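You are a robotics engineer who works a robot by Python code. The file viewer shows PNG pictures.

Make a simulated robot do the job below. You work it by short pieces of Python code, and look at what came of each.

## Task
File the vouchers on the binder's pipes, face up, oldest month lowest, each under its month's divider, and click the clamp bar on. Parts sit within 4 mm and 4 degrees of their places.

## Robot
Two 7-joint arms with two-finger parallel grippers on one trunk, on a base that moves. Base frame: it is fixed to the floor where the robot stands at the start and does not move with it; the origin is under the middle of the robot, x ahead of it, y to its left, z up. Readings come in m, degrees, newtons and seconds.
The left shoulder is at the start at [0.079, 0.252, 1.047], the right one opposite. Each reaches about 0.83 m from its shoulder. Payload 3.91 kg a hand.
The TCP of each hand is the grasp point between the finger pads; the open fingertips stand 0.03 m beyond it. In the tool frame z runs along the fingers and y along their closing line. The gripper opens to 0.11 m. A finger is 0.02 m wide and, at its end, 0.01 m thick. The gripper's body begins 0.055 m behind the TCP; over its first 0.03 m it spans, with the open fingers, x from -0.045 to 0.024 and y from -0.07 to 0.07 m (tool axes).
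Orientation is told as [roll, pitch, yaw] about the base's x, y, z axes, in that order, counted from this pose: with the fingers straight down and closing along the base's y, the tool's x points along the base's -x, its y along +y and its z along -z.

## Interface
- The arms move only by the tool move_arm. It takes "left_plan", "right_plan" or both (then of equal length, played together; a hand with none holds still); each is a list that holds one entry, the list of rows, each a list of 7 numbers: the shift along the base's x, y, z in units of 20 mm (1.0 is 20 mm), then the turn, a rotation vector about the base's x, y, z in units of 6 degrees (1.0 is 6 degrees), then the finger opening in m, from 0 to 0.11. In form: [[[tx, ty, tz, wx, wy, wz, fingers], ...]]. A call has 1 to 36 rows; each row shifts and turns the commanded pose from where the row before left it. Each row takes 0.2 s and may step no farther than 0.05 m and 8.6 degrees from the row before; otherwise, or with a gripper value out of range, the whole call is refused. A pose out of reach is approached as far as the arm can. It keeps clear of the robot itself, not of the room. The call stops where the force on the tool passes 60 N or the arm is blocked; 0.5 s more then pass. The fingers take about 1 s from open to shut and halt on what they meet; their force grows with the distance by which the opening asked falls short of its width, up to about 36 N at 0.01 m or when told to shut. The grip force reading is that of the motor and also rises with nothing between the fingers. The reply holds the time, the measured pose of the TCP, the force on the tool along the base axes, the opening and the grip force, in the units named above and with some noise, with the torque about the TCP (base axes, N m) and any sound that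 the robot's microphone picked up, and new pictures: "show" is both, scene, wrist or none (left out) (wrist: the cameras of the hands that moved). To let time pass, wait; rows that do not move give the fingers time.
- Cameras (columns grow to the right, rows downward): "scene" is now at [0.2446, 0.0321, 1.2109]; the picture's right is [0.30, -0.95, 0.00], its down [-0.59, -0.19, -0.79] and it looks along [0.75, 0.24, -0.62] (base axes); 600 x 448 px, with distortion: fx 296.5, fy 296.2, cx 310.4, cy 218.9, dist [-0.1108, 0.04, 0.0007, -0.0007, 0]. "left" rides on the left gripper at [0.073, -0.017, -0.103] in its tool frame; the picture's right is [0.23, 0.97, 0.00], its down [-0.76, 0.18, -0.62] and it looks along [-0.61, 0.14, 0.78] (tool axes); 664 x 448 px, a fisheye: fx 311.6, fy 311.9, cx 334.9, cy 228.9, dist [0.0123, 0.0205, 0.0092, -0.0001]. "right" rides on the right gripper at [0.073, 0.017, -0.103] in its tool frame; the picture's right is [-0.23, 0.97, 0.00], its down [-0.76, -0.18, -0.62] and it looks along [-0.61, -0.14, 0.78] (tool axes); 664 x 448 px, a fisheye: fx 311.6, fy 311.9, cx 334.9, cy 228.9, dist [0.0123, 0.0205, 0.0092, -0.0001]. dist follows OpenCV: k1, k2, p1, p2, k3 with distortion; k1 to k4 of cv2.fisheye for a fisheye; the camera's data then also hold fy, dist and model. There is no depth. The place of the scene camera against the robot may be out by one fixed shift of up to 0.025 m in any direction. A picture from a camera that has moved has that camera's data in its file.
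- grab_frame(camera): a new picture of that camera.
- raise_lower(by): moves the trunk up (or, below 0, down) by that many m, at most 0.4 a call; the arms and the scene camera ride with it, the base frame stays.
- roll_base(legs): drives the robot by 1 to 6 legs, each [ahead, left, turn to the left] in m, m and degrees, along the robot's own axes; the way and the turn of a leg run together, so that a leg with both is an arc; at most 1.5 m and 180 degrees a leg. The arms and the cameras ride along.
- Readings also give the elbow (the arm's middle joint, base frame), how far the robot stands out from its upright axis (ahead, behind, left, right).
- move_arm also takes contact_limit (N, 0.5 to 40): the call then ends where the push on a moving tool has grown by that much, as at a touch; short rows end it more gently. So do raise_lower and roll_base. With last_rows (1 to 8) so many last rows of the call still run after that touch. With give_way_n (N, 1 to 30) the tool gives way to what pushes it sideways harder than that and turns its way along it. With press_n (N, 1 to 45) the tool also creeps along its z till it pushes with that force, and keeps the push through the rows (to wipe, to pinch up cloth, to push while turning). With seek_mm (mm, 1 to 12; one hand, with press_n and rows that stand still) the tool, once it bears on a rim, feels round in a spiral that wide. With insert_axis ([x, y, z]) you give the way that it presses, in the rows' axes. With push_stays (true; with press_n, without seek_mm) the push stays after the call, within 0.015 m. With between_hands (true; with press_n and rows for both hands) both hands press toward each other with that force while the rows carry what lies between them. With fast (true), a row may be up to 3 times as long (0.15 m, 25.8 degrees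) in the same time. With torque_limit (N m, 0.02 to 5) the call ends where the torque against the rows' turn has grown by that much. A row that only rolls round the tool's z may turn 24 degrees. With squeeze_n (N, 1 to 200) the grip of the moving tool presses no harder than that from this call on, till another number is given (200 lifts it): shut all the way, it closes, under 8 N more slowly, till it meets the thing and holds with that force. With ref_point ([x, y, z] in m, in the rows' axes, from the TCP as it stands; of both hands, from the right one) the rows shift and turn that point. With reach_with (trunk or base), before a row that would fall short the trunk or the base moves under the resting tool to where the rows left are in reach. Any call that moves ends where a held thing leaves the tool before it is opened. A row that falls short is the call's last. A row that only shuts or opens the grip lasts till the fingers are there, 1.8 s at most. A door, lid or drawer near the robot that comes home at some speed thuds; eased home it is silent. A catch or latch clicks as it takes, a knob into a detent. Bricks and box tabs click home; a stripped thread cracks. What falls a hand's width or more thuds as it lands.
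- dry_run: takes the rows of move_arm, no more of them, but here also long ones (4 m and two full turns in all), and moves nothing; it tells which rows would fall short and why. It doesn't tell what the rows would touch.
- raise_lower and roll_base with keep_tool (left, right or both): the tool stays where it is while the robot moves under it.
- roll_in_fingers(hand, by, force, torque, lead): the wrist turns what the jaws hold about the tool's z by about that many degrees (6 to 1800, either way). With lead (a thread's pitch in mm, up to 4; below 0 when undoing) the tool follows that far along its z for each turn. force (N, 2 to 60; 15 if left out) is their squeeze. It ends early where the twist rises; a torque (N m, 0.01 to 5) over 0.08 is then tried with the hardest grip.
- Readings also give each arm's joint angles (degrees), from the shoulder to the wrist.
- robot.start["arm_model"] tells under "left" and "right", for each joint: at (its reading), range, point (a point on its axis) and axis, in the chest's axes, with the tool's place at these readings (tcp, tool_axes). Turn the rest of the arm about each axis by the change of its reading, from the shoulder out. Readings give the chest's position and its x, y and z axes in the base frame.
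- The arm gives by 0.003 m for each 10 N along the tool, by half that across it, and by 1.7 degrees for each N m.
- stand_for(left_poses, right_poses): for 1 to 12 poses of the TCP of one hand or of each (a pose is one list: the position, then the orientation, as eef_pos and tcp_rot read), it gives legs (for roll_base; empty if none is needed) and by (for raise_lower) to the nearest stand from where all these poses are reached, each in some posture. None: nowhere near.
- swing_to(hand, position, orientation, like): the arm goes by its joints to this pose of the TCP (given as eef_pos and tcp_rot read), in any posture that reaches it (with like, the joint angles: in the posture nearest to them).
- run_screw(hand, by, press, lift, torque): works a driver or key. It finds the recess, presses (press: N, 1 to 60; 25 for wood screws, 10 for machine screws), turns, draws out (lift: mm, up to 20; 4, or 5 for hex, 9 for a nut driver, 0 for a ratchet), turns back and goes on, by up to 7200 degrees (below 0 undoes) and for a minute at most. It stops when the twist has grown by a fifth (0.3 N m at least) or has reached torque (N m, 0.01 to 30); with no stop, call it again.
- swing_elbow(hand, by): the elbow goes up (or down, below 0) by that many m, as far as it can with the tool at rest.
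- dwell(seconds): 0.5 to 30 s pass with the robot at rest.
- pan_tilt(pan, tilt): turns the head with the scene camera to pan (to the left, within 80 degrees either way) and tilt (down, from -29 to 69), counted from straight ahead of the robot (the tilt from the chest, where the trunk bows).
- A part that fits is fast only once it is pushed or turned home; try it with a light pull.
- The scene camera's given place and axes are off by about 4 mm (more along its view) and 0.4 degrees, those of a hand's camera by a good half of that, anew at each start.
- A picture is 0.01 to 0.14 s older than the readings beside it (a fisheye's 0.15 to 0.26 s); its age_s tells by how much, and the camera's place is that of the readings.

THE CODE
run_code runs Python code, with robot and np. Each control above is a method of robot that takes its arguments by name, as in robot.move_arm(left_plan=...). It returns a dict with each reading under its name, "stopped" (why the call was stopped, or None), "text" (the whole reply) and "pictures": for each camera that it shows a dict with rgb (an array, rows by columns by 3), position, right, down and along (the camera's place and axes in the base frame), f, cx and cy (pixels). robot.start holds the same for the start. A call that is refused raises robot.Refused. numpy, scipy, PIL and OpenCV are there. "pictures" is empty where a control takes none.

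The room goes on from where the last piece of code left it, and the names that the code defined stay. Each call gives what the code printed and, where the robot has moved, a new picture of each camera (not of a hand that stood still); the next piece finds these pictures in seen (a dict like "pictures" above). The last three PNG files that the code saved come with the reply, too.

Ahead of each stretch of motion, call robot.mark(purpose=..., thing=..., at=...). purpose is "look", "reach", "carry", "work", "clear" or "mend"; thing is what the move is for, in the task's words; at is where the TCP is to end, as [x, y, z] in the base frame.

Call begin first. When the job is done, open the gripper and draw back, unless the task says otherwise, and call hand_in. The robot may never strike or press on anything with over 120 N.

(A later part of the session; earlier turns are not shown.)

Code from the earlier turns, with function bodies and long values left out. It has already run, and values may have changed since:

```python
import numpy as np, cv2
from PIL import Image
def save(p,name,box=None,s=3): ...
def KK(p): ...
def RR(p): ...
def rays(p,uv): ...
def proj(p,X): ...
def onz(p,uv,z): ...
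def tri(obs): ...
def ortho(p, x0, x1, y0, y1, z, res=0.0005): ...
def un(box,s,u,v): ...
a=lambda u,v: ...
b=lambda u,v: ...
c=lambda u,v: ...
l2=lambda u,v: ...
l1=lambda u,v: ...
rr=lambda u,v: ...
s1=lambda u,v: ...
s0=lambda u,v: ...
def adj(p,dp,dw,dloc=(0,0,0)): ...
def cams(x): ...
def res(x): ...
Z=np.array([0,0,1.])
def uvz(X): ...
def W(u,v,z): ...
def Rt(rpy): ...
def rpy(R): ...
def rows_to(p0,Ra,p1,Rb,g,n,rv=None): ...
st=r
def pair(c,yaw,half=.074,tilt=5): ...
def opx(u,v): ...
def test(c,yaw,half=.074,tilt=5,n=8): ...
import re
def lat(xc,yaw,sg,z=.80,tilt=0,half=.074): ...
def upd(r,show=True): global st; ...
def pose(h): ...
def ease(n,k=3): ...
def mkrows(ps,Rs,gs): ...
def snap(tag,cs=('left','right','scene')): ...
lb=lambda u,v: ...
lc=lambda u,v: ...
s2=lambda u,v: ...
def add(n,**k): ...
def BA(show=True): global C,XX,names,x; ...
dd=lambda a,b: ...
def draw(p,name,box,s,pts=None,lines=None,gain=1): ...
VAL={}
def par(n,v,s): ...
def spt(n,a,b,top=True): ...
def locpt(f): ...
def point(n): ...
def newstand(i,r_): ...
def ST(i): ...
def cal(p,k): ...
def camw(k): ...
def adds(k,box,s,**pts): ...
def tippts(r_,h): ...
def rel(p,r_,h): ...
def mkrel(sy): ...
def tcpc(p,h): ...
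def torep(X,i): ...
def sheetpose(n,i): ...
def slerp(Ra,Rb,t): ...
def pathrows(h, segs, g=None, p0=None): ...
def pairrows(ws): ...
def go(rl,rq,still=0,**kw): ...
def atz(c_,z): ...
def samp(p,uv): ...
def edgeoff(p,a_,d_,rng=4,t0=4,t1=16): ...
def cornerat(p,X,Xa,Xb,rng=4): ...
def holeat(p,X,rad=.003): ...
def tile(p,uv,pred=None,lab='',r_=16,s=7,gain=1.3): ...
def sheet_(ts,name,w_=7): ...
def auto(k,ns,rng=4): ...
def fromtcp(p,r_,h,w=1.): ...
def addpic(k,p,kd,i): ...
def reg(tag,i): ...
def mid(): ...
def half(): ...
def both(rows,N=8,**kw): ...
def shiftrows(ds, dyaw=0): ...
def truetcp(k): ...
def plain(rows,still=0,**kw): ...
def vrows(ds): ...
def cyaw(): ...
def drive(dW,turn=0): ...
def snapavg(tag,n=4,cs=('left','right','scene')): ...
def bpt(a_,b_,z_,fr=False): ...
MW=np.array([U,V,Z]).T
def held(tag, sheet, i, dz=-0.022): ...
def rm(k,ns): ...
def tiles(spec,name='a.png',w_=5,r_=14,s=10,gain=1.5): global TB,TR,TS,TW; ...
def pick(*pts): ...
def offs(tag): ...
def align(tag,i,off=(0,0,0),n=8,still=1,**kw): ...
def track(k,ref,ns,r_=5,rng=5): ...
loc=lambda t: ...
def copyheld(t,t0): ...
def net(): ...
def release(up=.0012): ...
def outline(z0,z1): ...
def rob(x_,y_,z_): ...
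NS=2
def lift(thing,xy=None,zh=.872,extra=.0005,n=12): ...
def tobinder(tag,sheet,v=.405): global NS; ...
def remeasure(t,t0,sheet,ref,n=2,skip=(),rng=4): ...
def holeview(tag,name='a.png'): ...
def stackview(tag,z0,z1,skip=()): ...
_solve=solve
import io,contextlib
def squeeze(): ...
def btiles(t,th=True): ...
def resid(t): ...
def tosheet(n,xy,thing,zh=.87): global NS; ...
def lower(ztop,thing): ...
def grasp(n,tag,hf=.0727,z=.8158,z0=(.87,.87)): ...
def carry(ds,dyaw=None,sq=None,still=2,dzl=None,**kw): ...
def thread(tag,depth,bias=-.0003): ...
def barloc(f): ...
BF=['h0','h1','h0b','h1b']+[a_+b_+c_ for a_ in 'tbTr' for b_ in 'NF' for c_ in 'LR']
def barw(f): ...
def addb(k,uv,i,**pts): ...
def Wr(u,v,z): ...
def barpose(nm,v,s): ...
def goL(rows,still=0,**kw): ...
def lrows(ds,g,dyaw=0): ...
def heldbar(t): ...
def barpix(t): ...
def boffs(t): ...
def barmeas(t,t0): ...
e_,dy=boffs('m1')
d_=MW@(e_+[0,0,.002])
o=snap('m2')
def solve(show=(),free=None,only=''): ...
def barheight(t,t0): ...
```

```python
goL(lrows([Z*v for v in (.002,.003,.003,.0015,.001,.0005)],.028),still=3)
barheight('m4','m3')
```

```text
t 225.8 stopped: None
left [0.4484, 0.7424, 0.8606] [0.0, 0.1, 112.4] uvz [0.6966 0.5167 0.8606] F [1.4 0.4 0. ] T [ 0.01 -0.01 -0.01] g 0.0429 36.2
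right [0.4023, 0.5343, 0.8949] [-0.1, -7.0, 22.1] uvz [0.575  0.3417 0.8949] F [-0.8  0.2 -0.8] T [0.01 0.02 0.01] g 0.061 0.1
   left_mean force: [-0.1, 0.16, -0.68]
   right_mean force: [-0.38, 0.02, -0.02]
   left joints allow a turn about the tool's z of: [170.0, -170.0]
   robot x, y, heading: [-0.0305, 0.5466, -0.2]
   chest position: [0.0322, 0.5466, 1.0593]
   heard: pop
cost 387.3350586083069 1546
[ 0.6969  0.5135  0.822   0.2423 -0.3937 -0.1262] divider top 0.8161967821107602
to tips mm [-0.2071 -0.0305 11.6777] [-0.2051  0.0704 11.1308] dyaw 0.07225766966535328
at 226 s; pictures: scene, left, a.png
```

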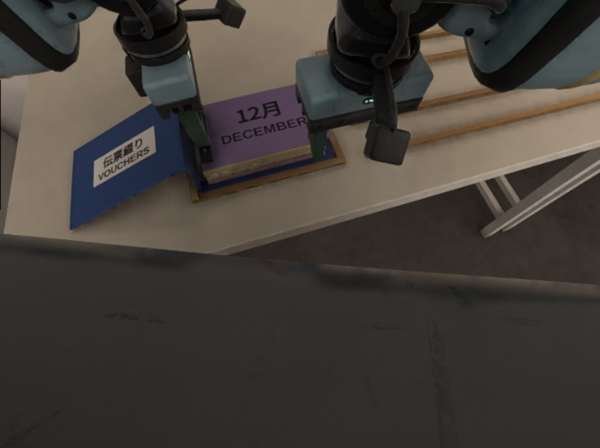

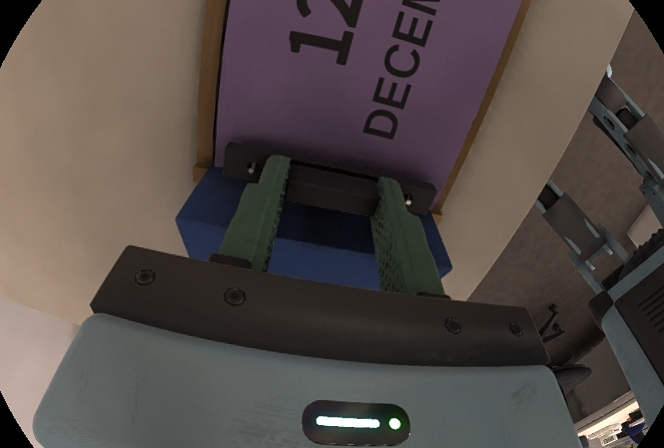

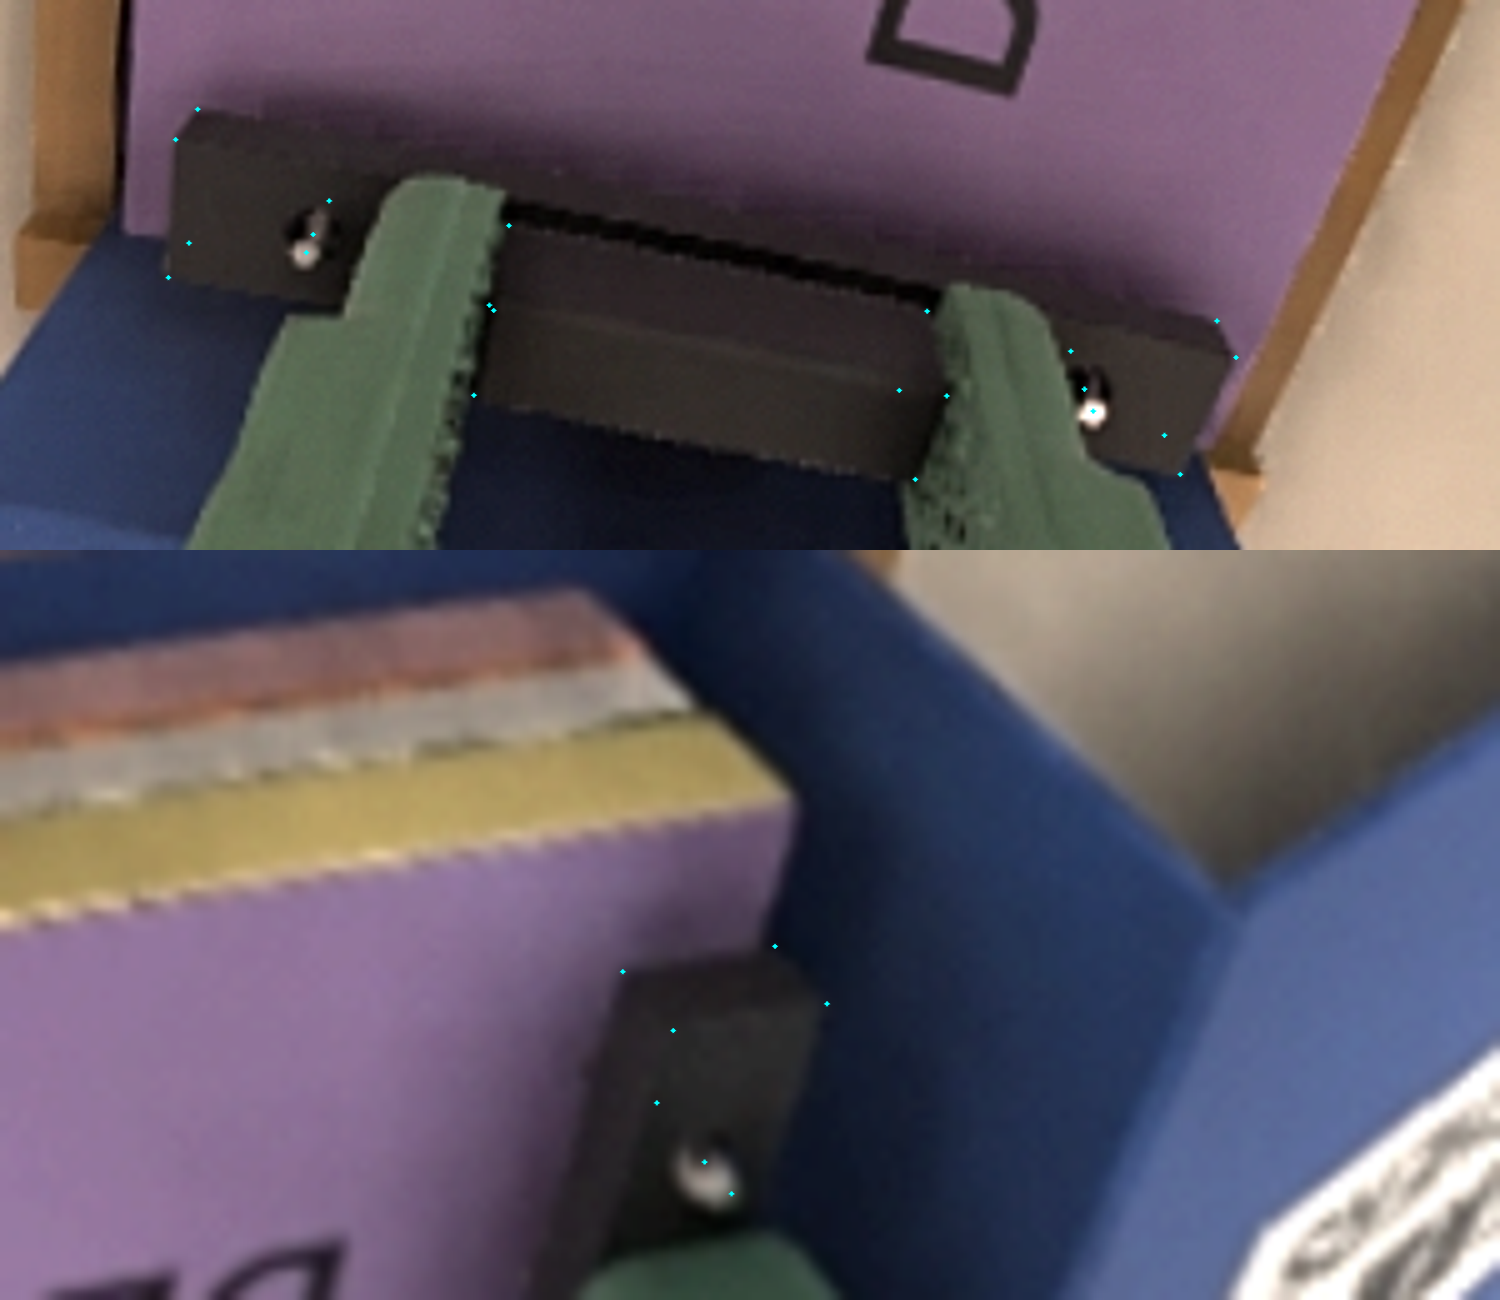

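```python
robot.mark(purpose="mend",thing="clamp bar",at=list(Wr(.6967,.5136,.876)))
goL(lrows([Z*v for v in (.002,.004,.005,.003,.0015)],.028),still=2)
def barheight(t,t0):
    o=snapavg(t,2,('left','right'));reg(t,NS);heldbar(t);barpix(t)
    ts=track('L'+t,'L'+t0,'txA txB txC txD',6,5)+track('R'+t,'Rm0','spineN',5,4)+track('R'+t,'Rk0','frameNR frameNL',5,4)
    solve(free=loc(t)+['B'+t]);print(VAL['B'+t],'divider top',VAL['dv'][3]);r_=boffs(t)
    pts=[point('B'+t+f) for f in BF]+[point('tip0'),point('tip1')]
    Image.fromarray(np.vstack([draw(camw('L'+t),None,(190,120,490,230),5,pts,gain=1.8),draw(camw('R'+t),None,(500,130,650,215),10,pts,gain=1.8)])).save('a.png');return r_
e_,dy=barheight('m5','m1')
```

```text
t 227.3 stopped: None
left [0.4497, 0.7405, 0.8754] [0.0, 0.1, 112.4] uvz [0.6971 0.5145 0.8754] F [-0.1 -0.3  0. ] T [-0.01  0.03  0.01] g 0.0429 36.2
right [0.4024, 0.5343, 0.8948] [-0.1, -7.0, 22.1] uvz [0.575  0.3416 0.8948] F [ 0.3 -0.3  0.4] T [0.01 0.02 0.01] g 0.061 0.0
   left_mean force: [0.28, 0.05, 0.62]
   right_mean force: [0.18, -0.02, -0.32]
   left joints allow a turn about the tool's z of: [170.0, -170.0]
   robot x, y, heading: [-0.0305, 0.5466, -0.2]
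   chest position: [0.0322, 0.5466, 1.0593]
cost 395.68740165881826 1576
Rm5 0.51 {'frameNR': [-0.0, -0.9]}
[ 0.6965  0.513   0.8371  0.2369 -0.3763 -0.1473] divider top 0.8161967821107602
to tips mm [ 0.2297  0.4713 -3.4692] [ 0.2316  0.6015 -3.9918] dyaw 0.09324558755179244
at 227 s; pictures: scene, left, a.png
```

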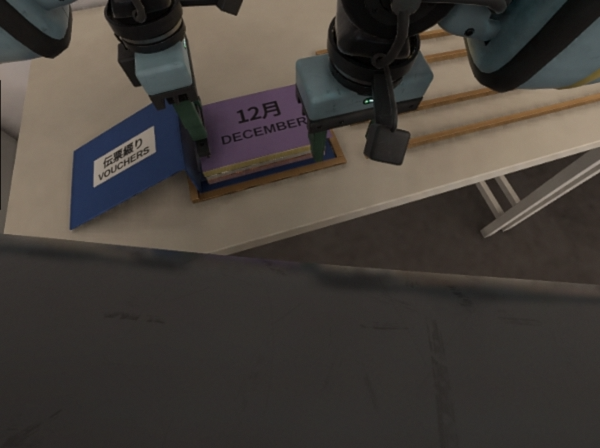

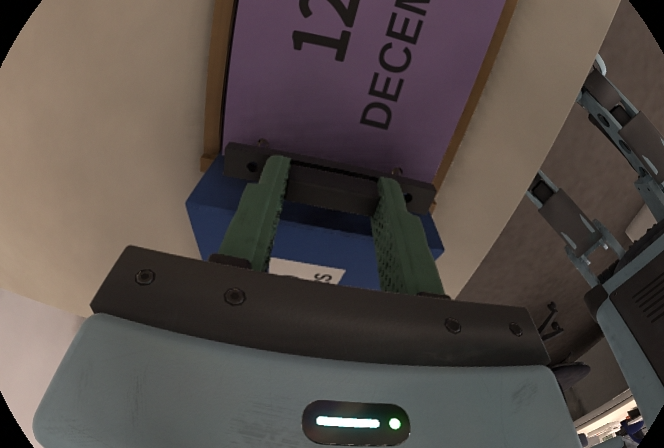

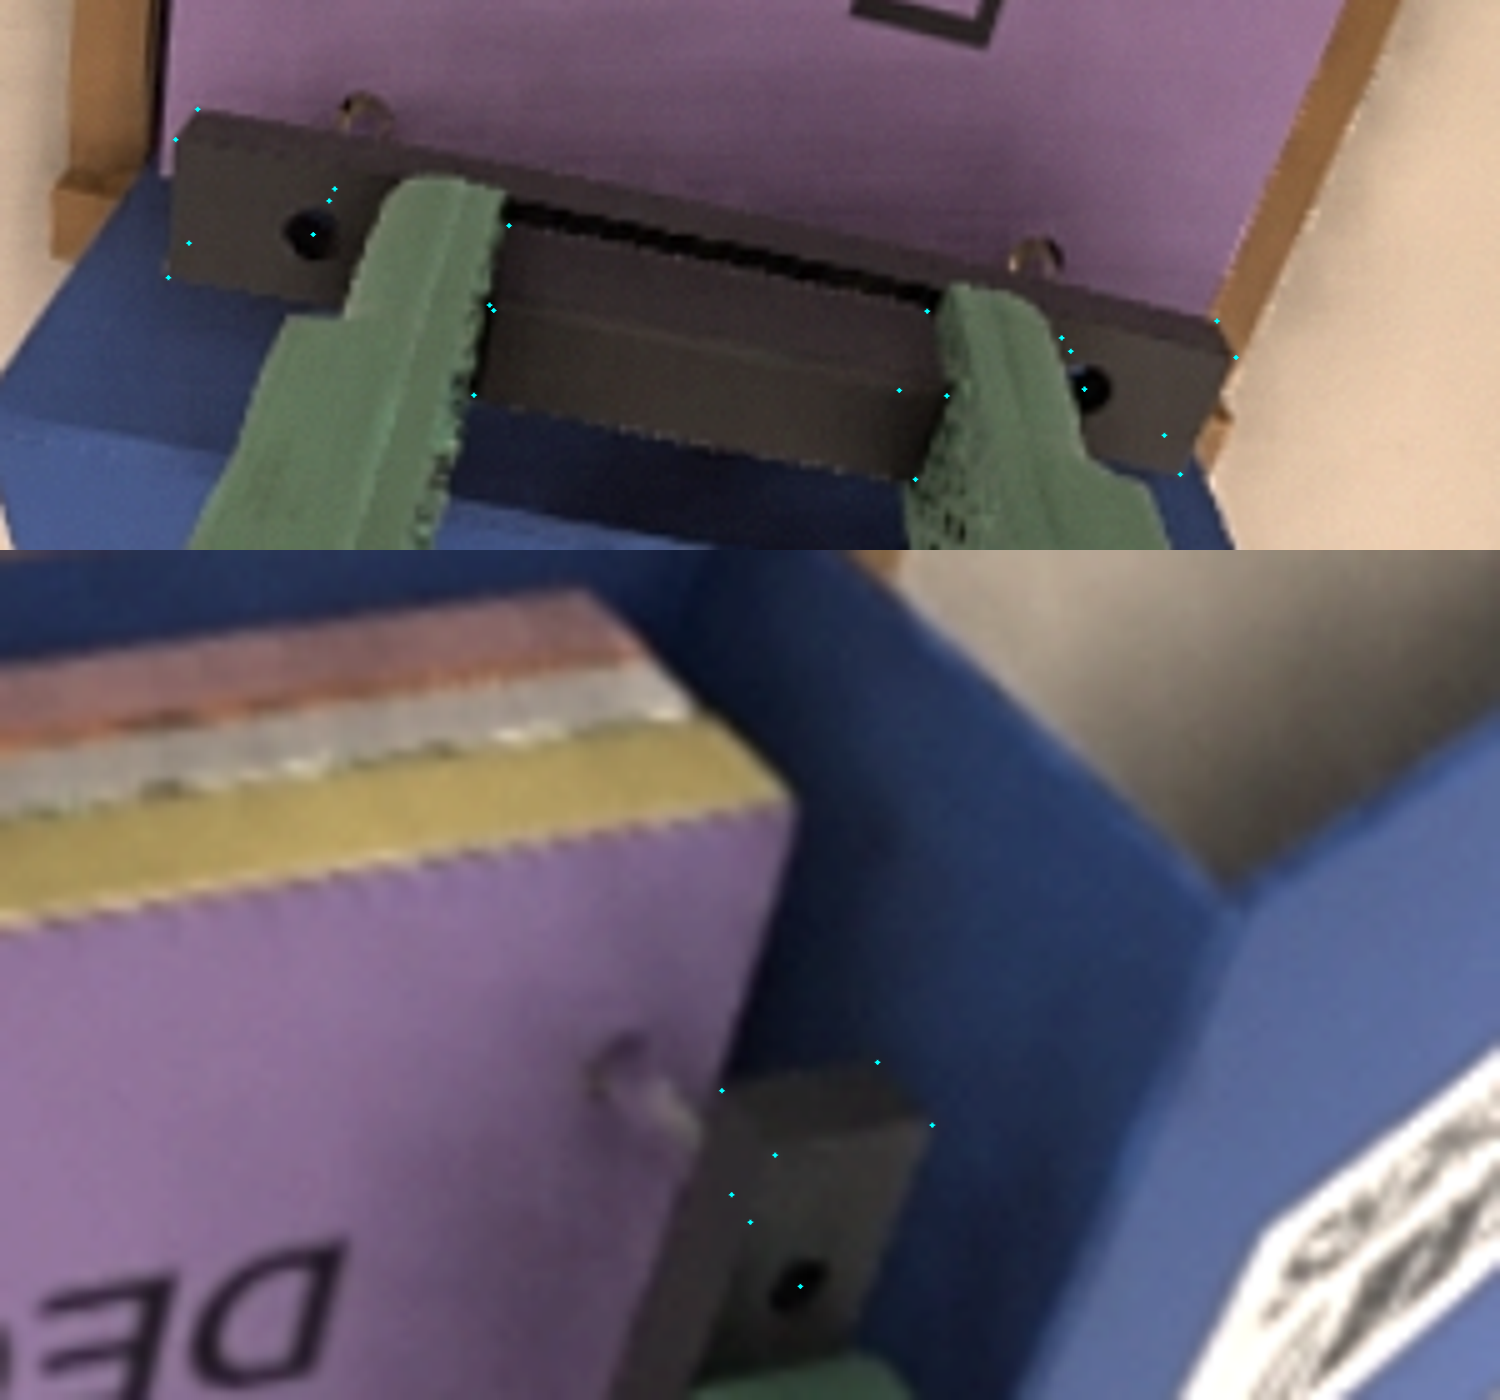

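```python
robot.mark(purpose="work",thing="clamp bar",at=list(Wr(.6967,.5136,.855)))
d_=MW@(e_+[0,0,.002])
goL(lrows([d_*.6,d_*.4],.028,dy)+lrows([-Z*v for v in (.001,.0015,.002,.003,.003,.003,.003,.002,.001)],.028),still=2,contact_limit=12)
barheight('m6','m3')
```

```text
t 230.1 stopped: None
left [0.4498, 0.7424, 0.8563] [0.3, 0.3, 112.8] uvz [0.6979 0.5162 0.8563] F [ 0.5 -0.5  4.7] T [-0.01  0.12 -0.02] g 0.0429 36.3
right [0.4022, 0.5342, 0.8948] [-0.1, -7.1, 22.1] uvz [0.5748 0.3416 0.8948] F [0.5 0.7 0.6] T [ 0.    0.01 -0.01] g 0.061 0.0
   left_mean force: [0.93, -0.77, 4.93]
   right_mean force: [0.27, -0.29, -0.27]
   left joints allow a turn about the tool's z of: [170.0, -170.0]
   robot x, y, heading: [-0.0305, 0.5466, -0.2]
   chest position: [0.032, 0.5465, 1.0593]
   heard: snap
cost 404.94295377615697 1606
Rm5 0.51 {'frameNR': [-0.0, -0.9]}
Rm6 0.47 {'frameNR': [0.0, -1.0]}
[ 0.6967  0.5135  0.8188  0.2165 -0.2559  0.2306] divider top 0.8161967821107602
to tips mm [-0.0053  0.3001 14.8113] [-0.0039 -0.0955 14.455 ] dyaw -0.2833333046094043
at 230 s; pictures: scene, left, a.png
```

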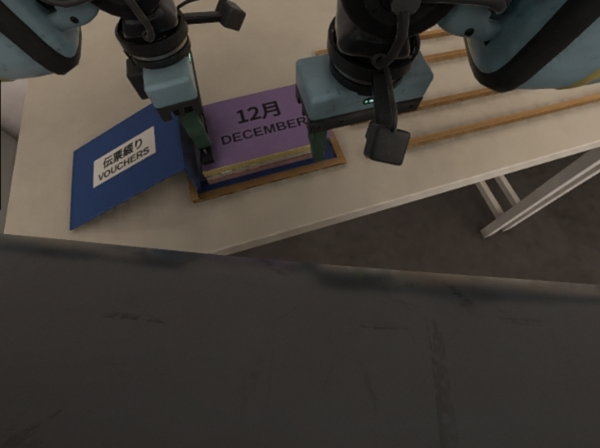

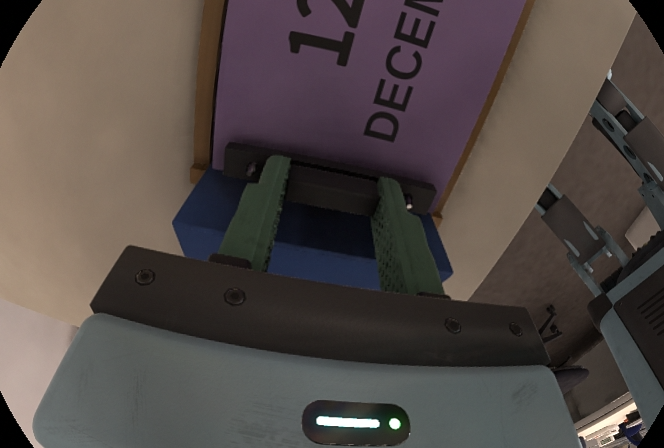

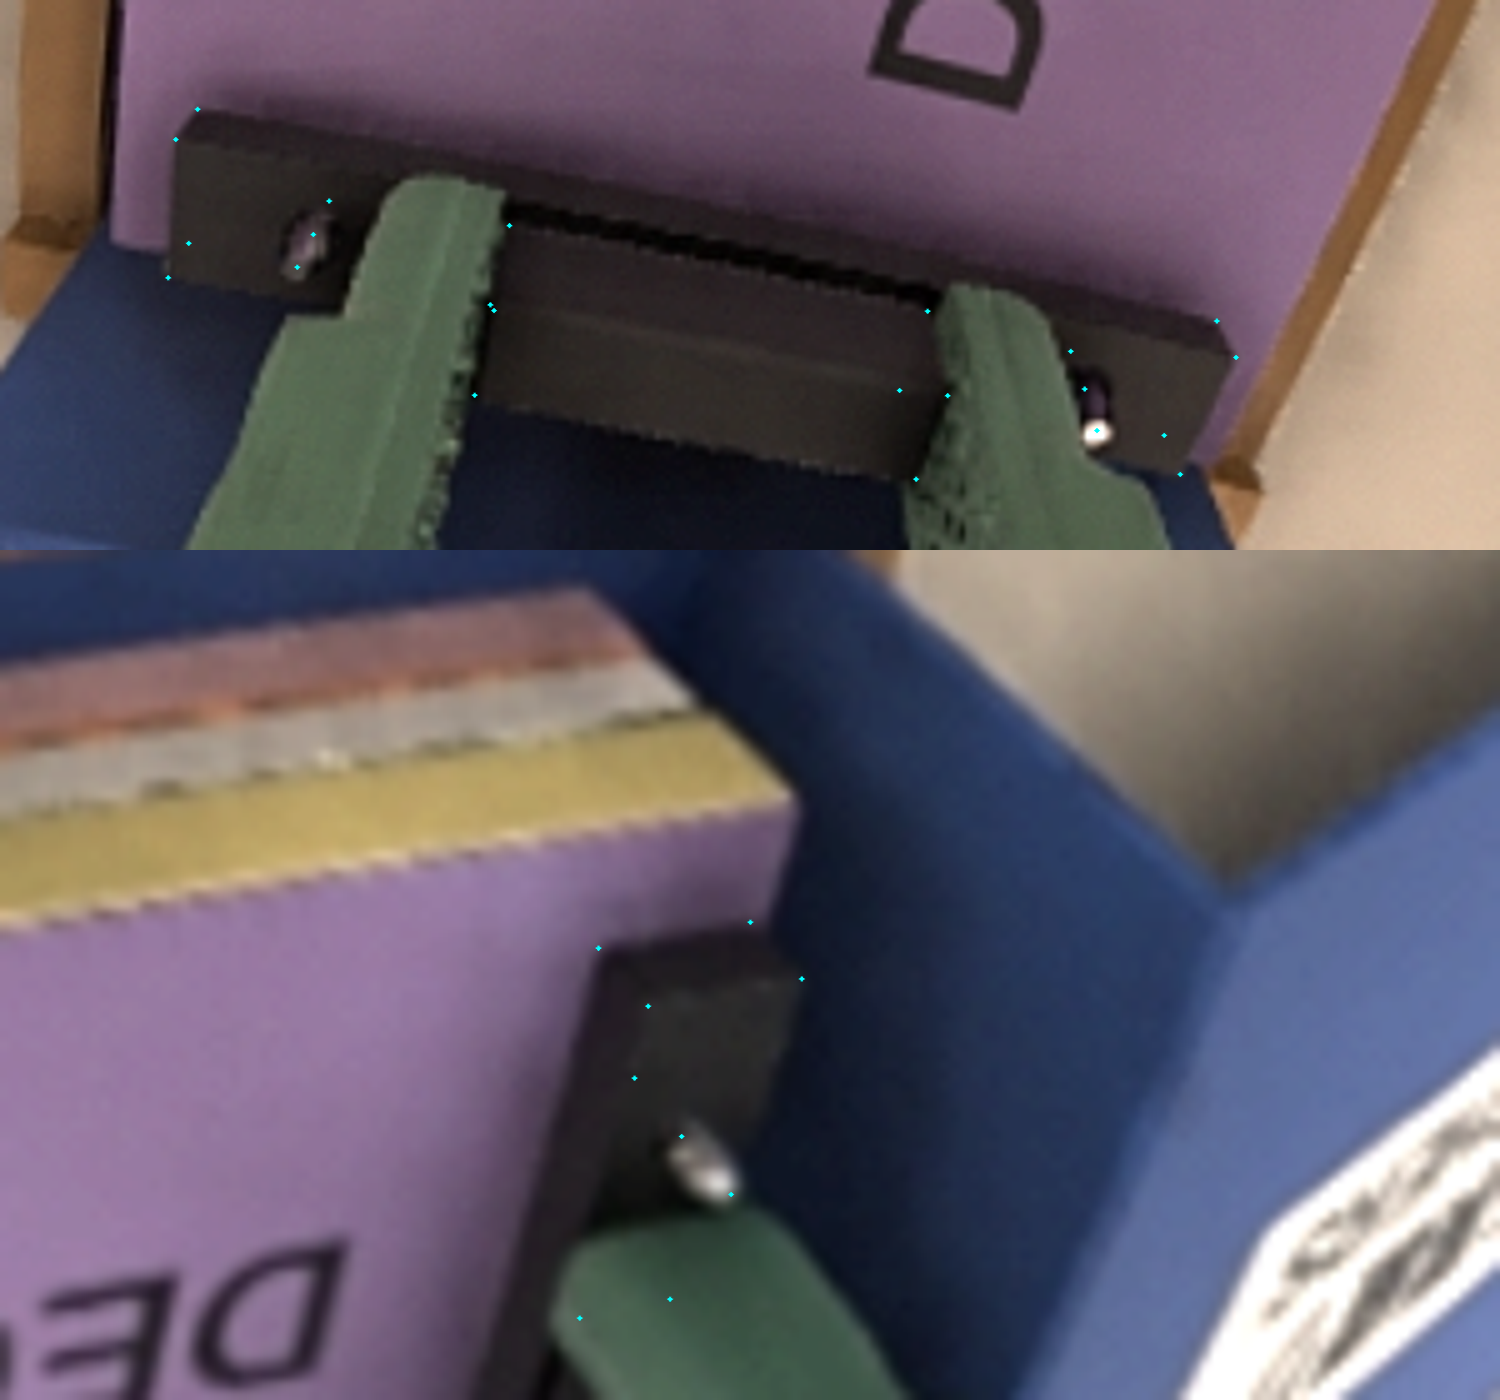

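```python
goL(lrows([-Z*v for v in (.002,.003,.003,.003,.002)],.028),still=3)
barheight('m7','m6')
```

```text
t 231.8 stopped: None
left [0.4497, 0.7424, 0.8562] [-0.1, 0.3, 112.8] uvz [0.6978 0.5162 0.8562] F [-0.7  4.3 31.1] T [ 0.19  0.26 -0.07] g 0.0429 36.5
right [0.4007, 0.5334, 0.8948] [-0.1, -7.1, 22.1] uvz [0.5731 0.3415 0.8948] F [-0.4 -0.7  0.7] T [ 0.01 -0.04  0.  ] g 0.061 0.1
   left_mean force: [-2.73, 3.57, 31.63]
   right_mean force: [0.07, 0.03, -0.25]
   left joints allow a turn about the tool's z of: [170.0, -170.0]
   robot x, y, heading: [-0.0305, 0.5466, -0.2]
   chest position: [0.0295, 0.5479, 1.058]
cost 416.6902774389156 1636
Rm5 0.51 {'frameNR': [-0.0, -0.9]}
Rm6 0.47 {'frameNR': [0.0, -1.0]}
Rm7 0.47 {'frameNR': [0.1, -0.9]}
[ 0.6968  0.5135  0.8186  0.2182 -0.405   0.329 ] divider top 0.8161967821107602
to tips mm [-0.0673  0.319  15.0674] [-0.064  -0.2129 14.5035] dyaw -0.3809455235927796
at 232 s; pictures: scene, a.png
```

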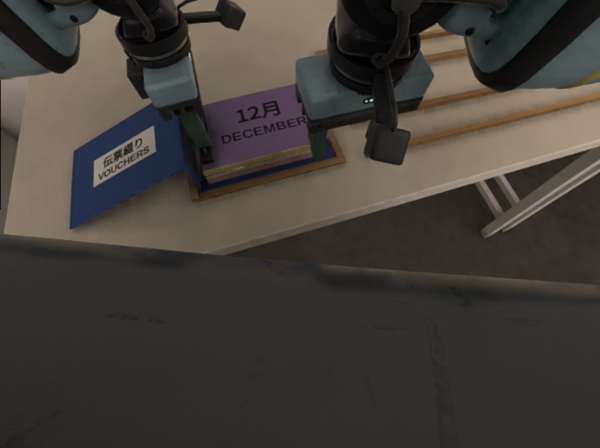

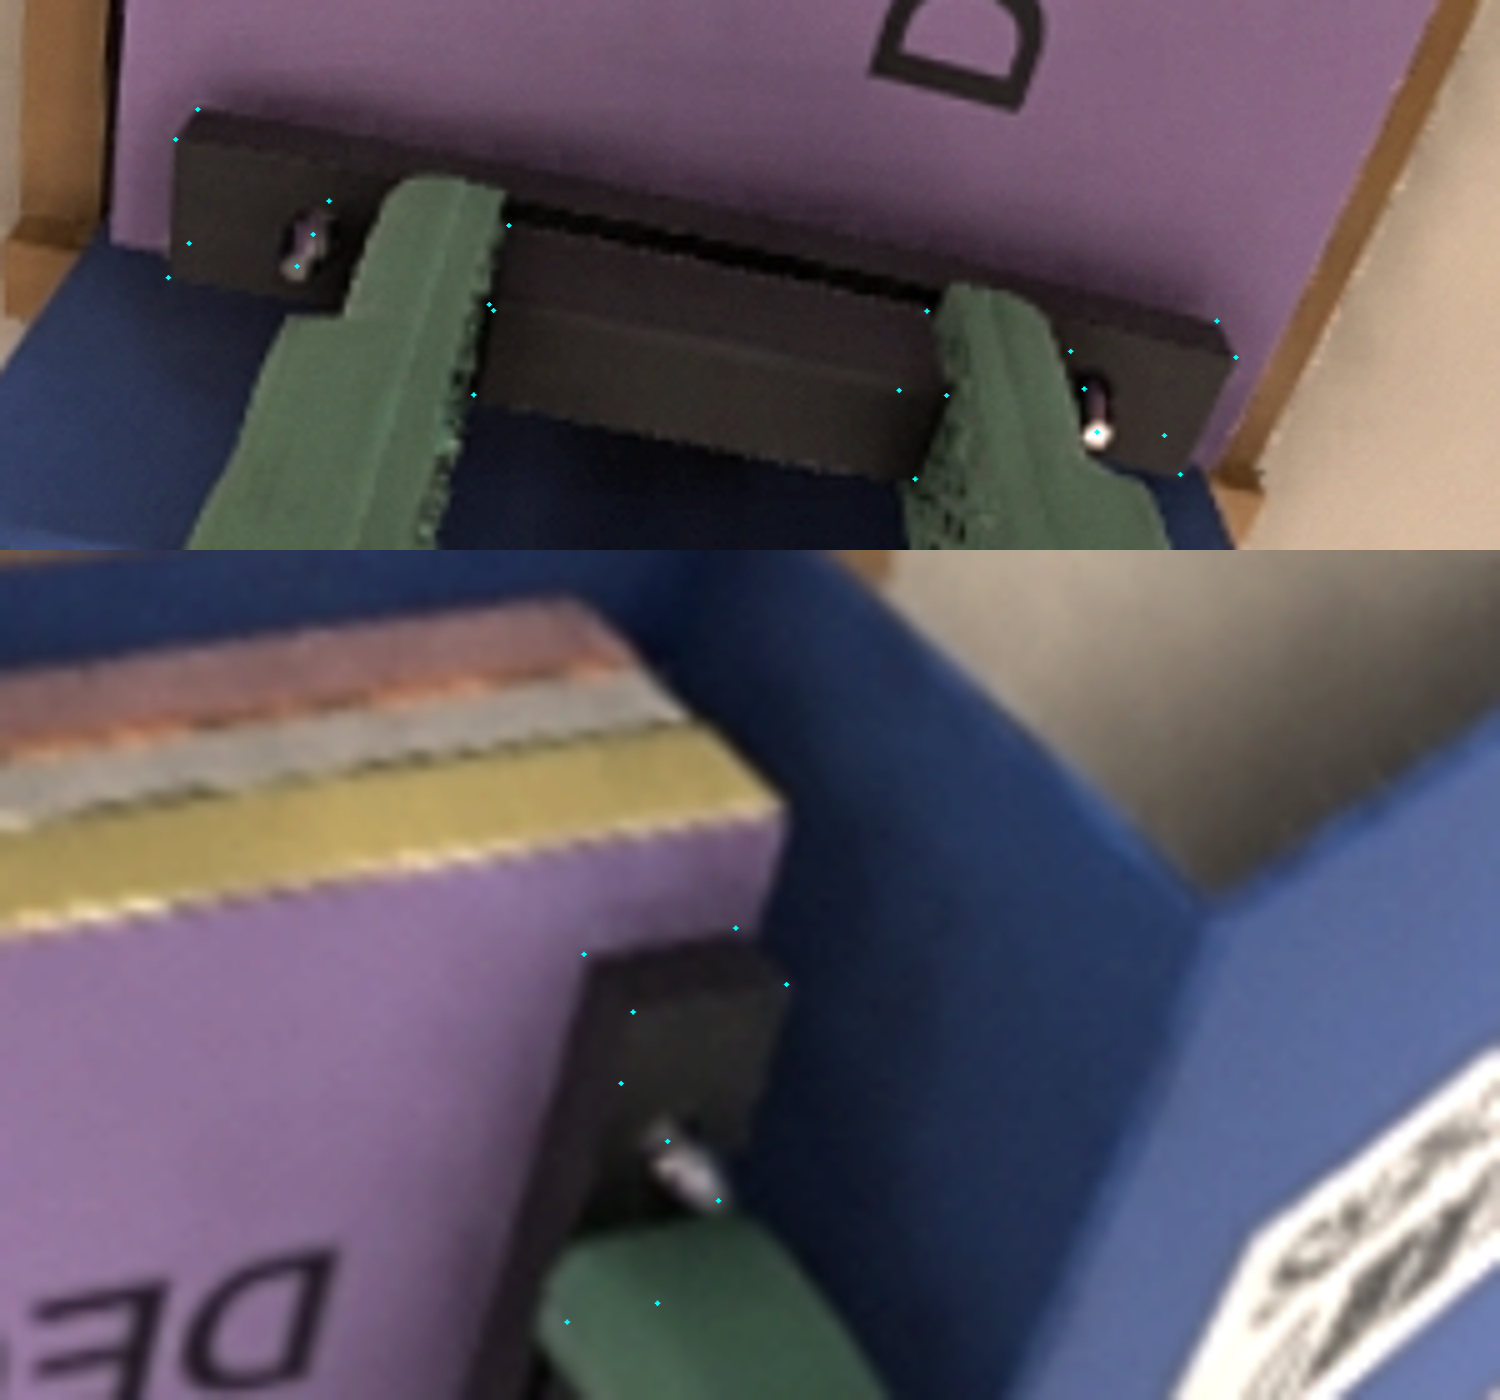

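```python
r=goL(lrows([Z*v for v in (.003,.005,.005,.0025,.001)],.028),still=3)
for i in range(3):
    f=st['left_mean force'][2]
    if 'pop' in r['text'] or f<-5.5: break
    r=goL(lrows([Z*min(.0018,(f+6.5)/2200)/2]*2,.028),still=3)
barheight('m8','m6')
```

```text
t 233.5 stopped: None
left [0.4498, 0.7425, 0.8563] [0.0, 0.3, 112.8] uvz [0.6979 0.5163 0.8563] F [-1.1 -0.4 -3.2] T [-0.02 -0.   -0.02] g 0.0429 36.4
right [0.4018, 0.5338, 0.8954] [-0.1, -7.1, 22.1] uvz [0.5743 0.3414 0.8954] F [ 0.1 -0.3 -0.3] T [0.02 0.04 0.  ] g 0.061 0.0
   left_mean force: [0.45, -1.47, -2.7]
   right_mean force: [-0.17, -0.08, 0.17]
   left joints allow a turn about the tool's z of: [170.0, -170.0]
   robot x, y, heading: [-0.0305, 0.5466, -0.2]
   chest position: [0.0323, 0.5479, 1.0569]
t 234.6 stopped: None
left [0.4479, 0.7434, 0.8598] [0.0, 0.2, 112.8] uvz [0.6965 0.5178 0.8598] F [ 1.  -1.  -0.1] T [-0.05 -0.02 -0.03] g 0.0429 36.5
right [0.4017, 0.5337, 0.8952] [-0.1, -7.0, 22.1] uvz [0.5742 0.3414 0.8952] F [0.4 0.4 0.3] T [-0.    0.02 -0.02] g 0.061 0.1
   left_mean force: [0.49, -1.27, 0.36]
   right_mean force: [0.42, -0.12, -0.33]
   left joints allow a turn about the tool's z of: [170.0, -170.0]
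   robot x, y, heading: [-0.0305, 0.5466, -0.2]
   chest position: [0.0321, 0.5478, 1.0569]
   heard: pop
cost 426.62154117407687 1662
Rm5 0.51 {'frameNR': [-0.0, -0.9]}
Rm6 0.47 {'frameNR': [0.0, -1.0]}
Rm7 0.47 {'frameNR': [0.1, -0.9]}
Rm8 0.51 {'frameNR': [0.1, -0.9]}
[ 0.6969  0.5141  0.8204  0.2296 -0.3843  0.2364] divider top 0.8161967821107602
to tips mm [-0.1381 -0.2883 13.3112] [-0.1357 -0.6915 12.7764] dyaw -0.2887728040440982
at 235 s; pictures: scene, a.png
```

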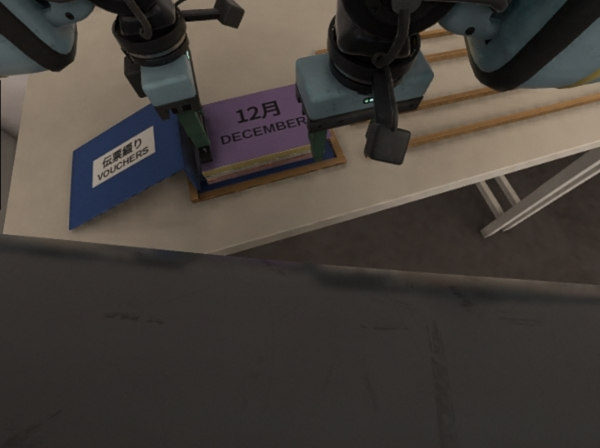

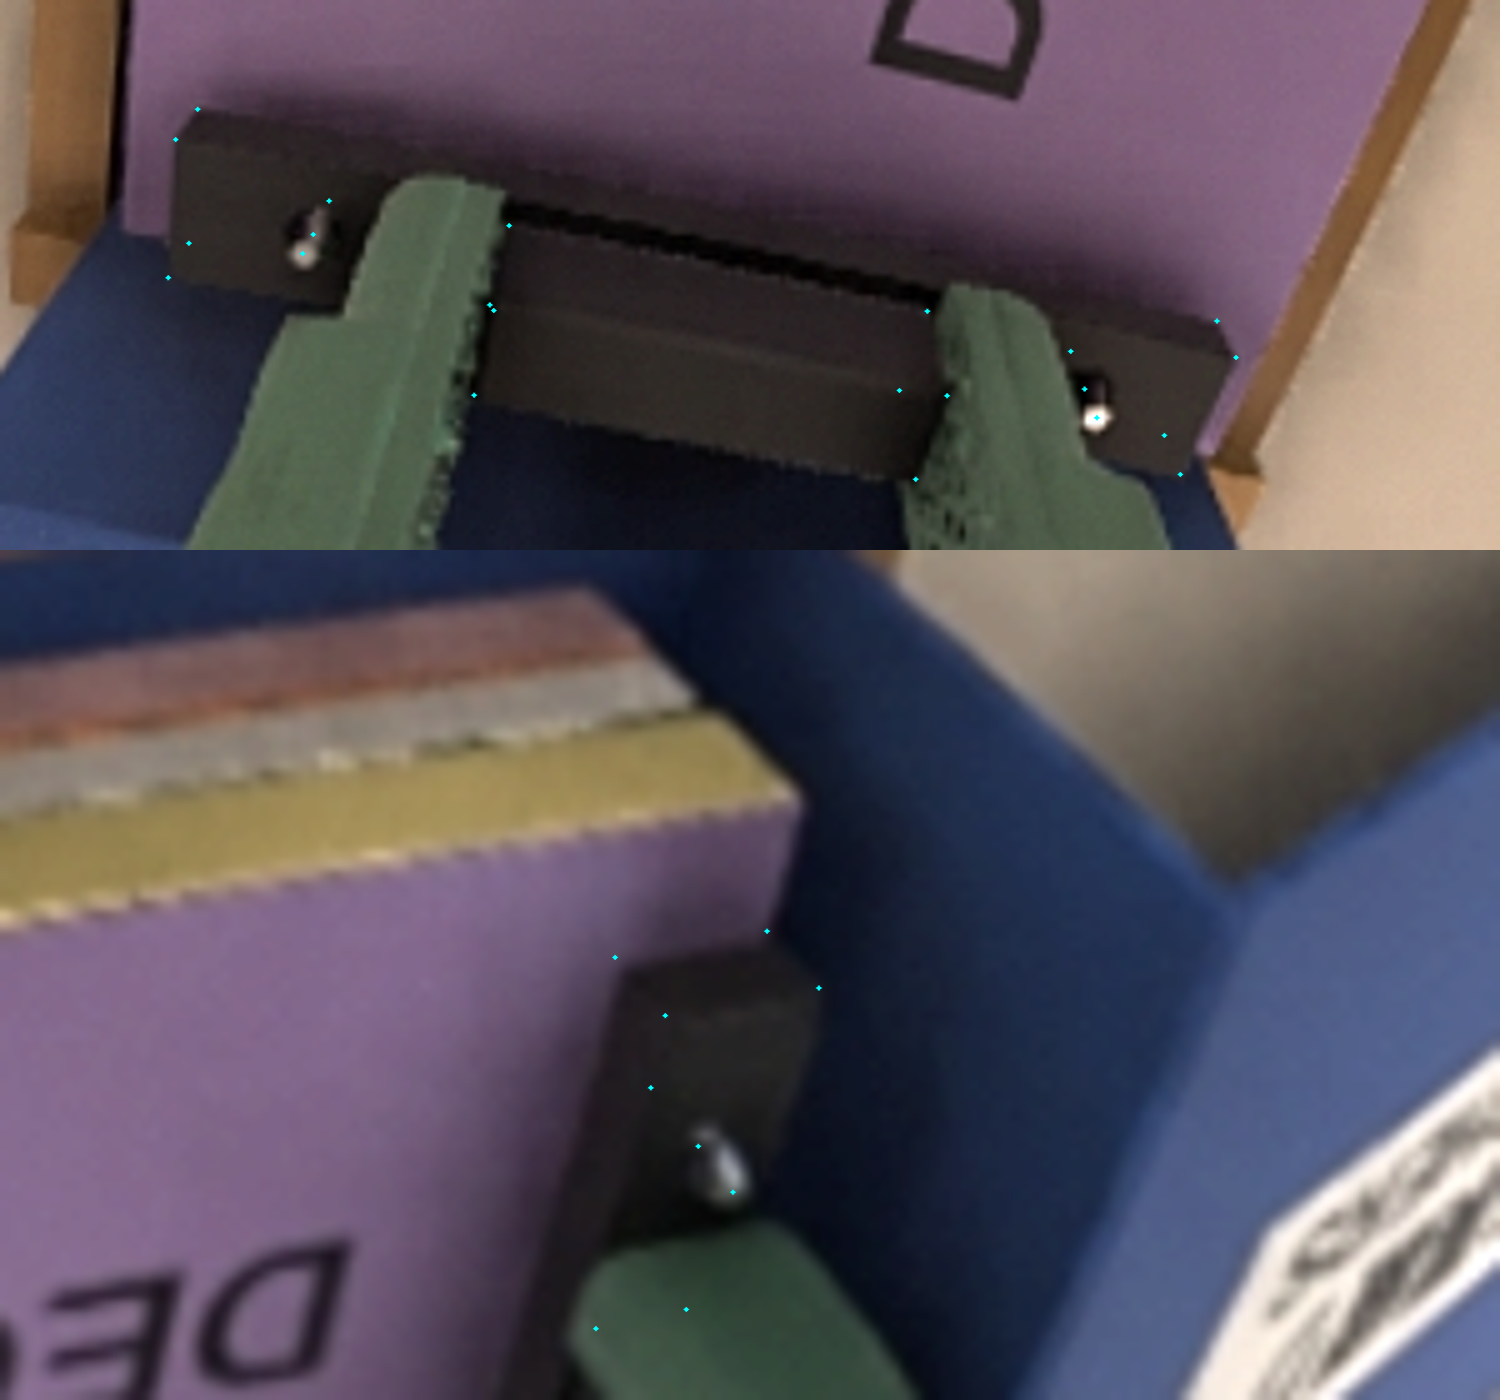

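```python
for k in ('Rm5','Rm6','Rm7','Rm8'): rm(k,'frameNR')
robot.mark(purpose="mend",thing="clamp bar",at=list(Wr(.6967,.5136,.876)))
goL(lrows([W(0,-.0005,.002)]+[Z*v for v in (.004,.005,.004,.002)],.028,-.2),still=2)
e_,dy=barheight('m9','m1')
```

```text
t 236.1 stopped: None
left [0.4487, 0.7406, 0.8781] [0.0, 0.2, 112.3] uvz [0.6962 0.5149 0.8781] F [-0.  -0.3  0.2] T [ 0.01 -0.03 -0.02] g 0.0429 36.0
right [0.4017, 0.5338, 0.8952] [-0.1, -7.0, 22.1] uvz [0.5742 0.3414 0.8952] F [-0.5  0.  -0.3] T [-0.03 -0.02 -0.01] g 0.061 0.0
   left_mean force: [0.12, -0.38, 0.07]
   right_mean force: [0.01, -0.06, 0.21]
   left joints allow a turn about the tool's z of: [170.0, -170.0]
   robot x, y, heading: [-0.0305, 0.5466, -0.2]
   chest position: [0.0321, 0.5479, 1.0569]
cost 422.79076156104315 1684
[ 0.6968  0.5128  0.8391  0.2265 -0.3988 -0.1642] divider top 0.8161967821107602
to tips mm [-0.0426  0.6545 -5.421 ] [-0.0404  0.8082 -5.9749] dyaw 0.11007885435780093
at 236 s; pictures: scene, left, a.png
```

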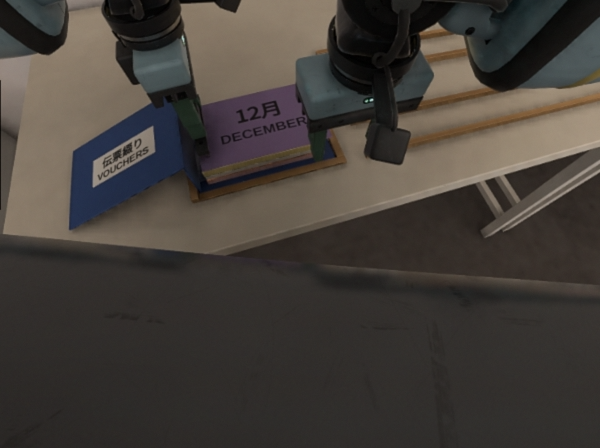

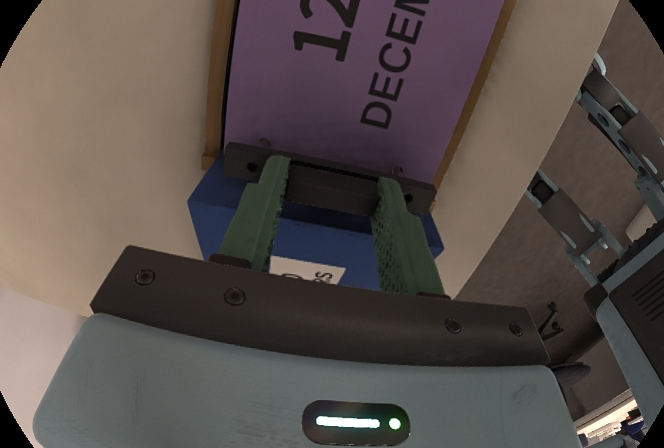

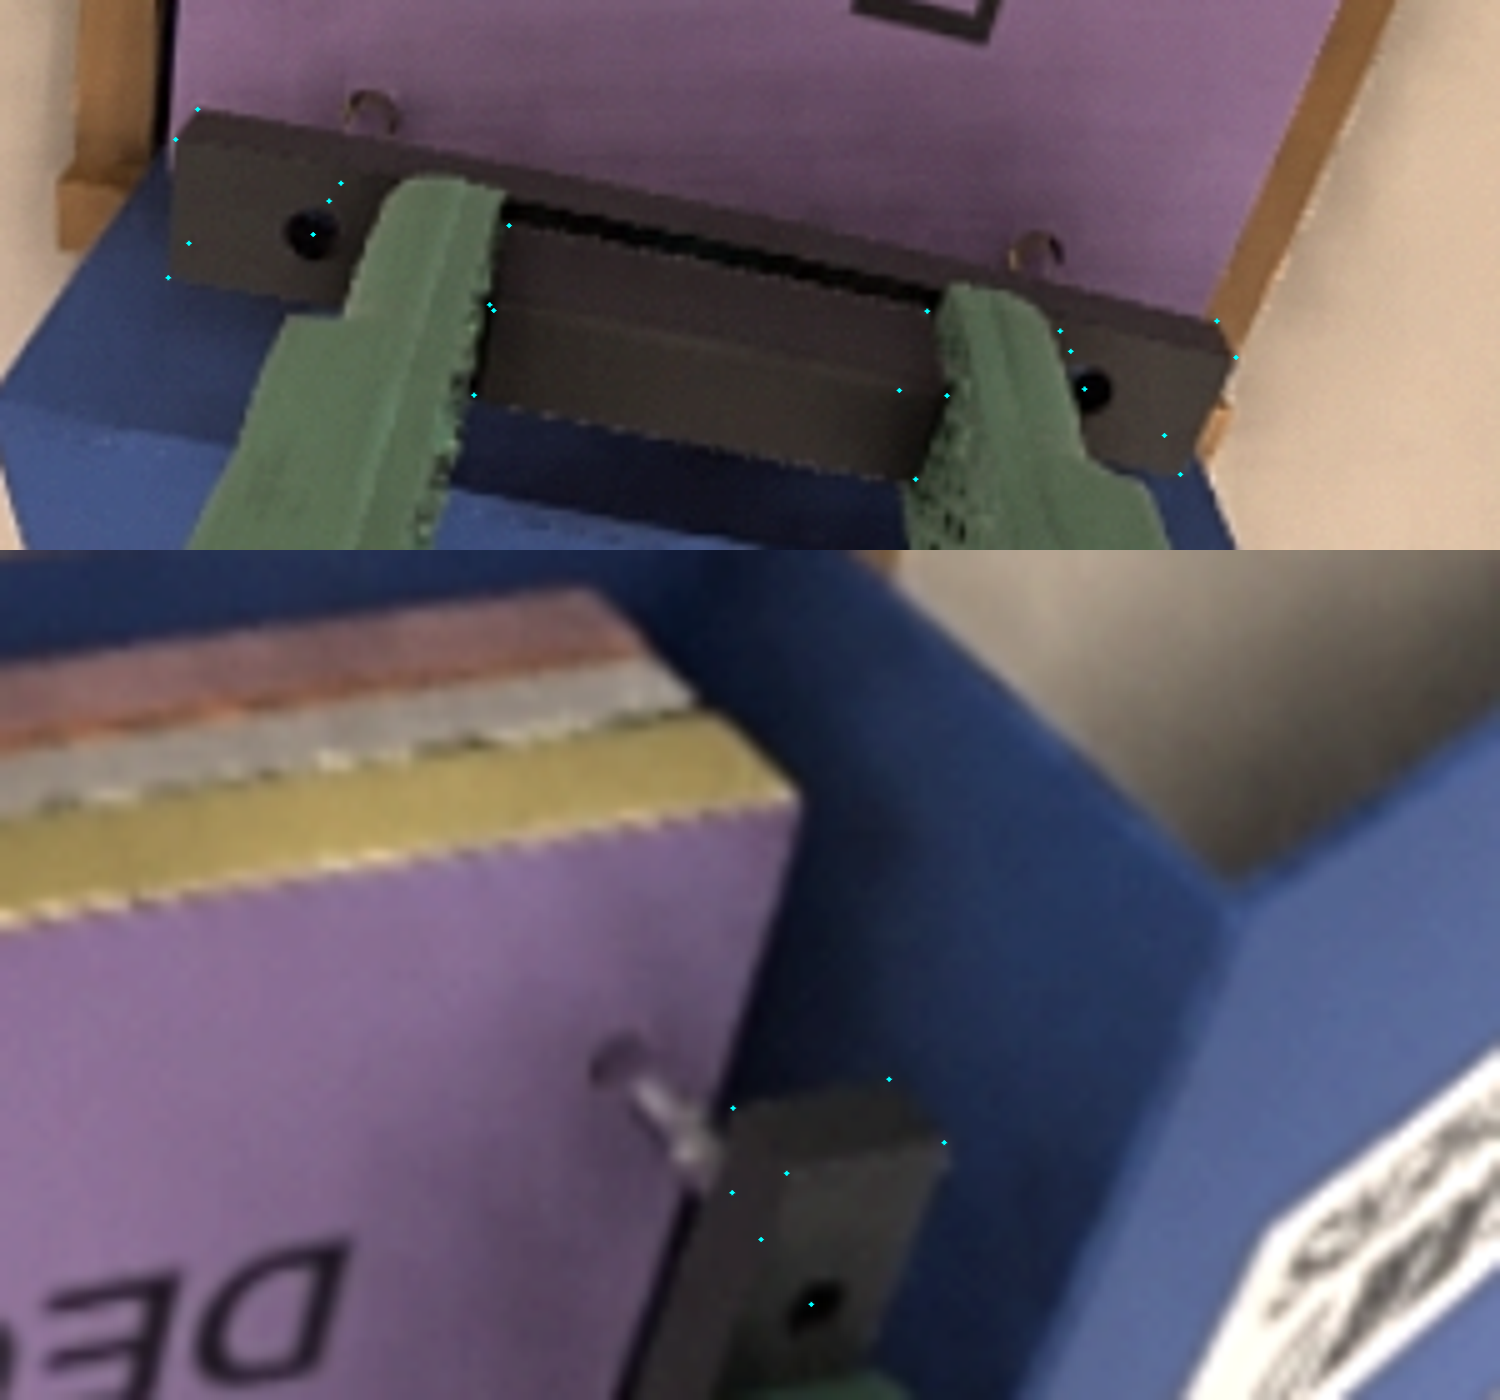

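```python
robot.mark(purpose="work",thing="clamp bar",at=list(Wr(.6967,.5136,.855)))
d_=MW@(e_+[0,-.0002,.002])
def quiet(rows,still=2,**kw):
    with contextlib.redirect_stdout(io.StringIO()): r=goL(rows,still=still,**kw)
    print('z',r['left_eef_pos'][2],'F',np.round(uvz(r.get('left_mean force',r['left_contact_force'])),1),r['stopped'],re.findall('heard.*',r['text']));return r
r=quiet(lrows([d_*.6,d_*.4],.028,dy*.5)+lrows([-Z*v for v in (.001,.0015,.002,.003,.003,.002)],.028),contact_limit=12)
zc=.8334+.002-.0125
for i in range(7):
    if r['stopped'] or 'heard' in r['text']: break
    zc-=.0012;print('aim',round(zc,4),end=' ');r=quiet(lrows([-Z*.0012],.028))
barheight('ma','m6')
```

```text
z 0.862 F [-0.2 -0.  -0. ] None []
aim 0.8217 z 0.859 F [-0.2 -0.2  0.3] None []
aim 0.8205 z 0.8591 F [-0.   0.3  1.1] None []
aim 0.8193 z 0.859 F [-0.2  0.   2.4] None []
aim 0.8181 z 0.8583 F [0.2 0.3 3. ] None ['heard: snap']
cost 433.7320987733911 1714
Rma 0.53 {'frameNR': [0.1, -1.0]}
[ 0.6968  0.5134  0.8188  0.228  -0.4045 -0.1242] divider top 0.8161967821107602
to tips mm [-0.0692  0.0813 14.8253] [-0.067   0.1794 14.2633] dyaw 0.07027303018909932
at 241 s; pictures: scene, left, a.png
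```

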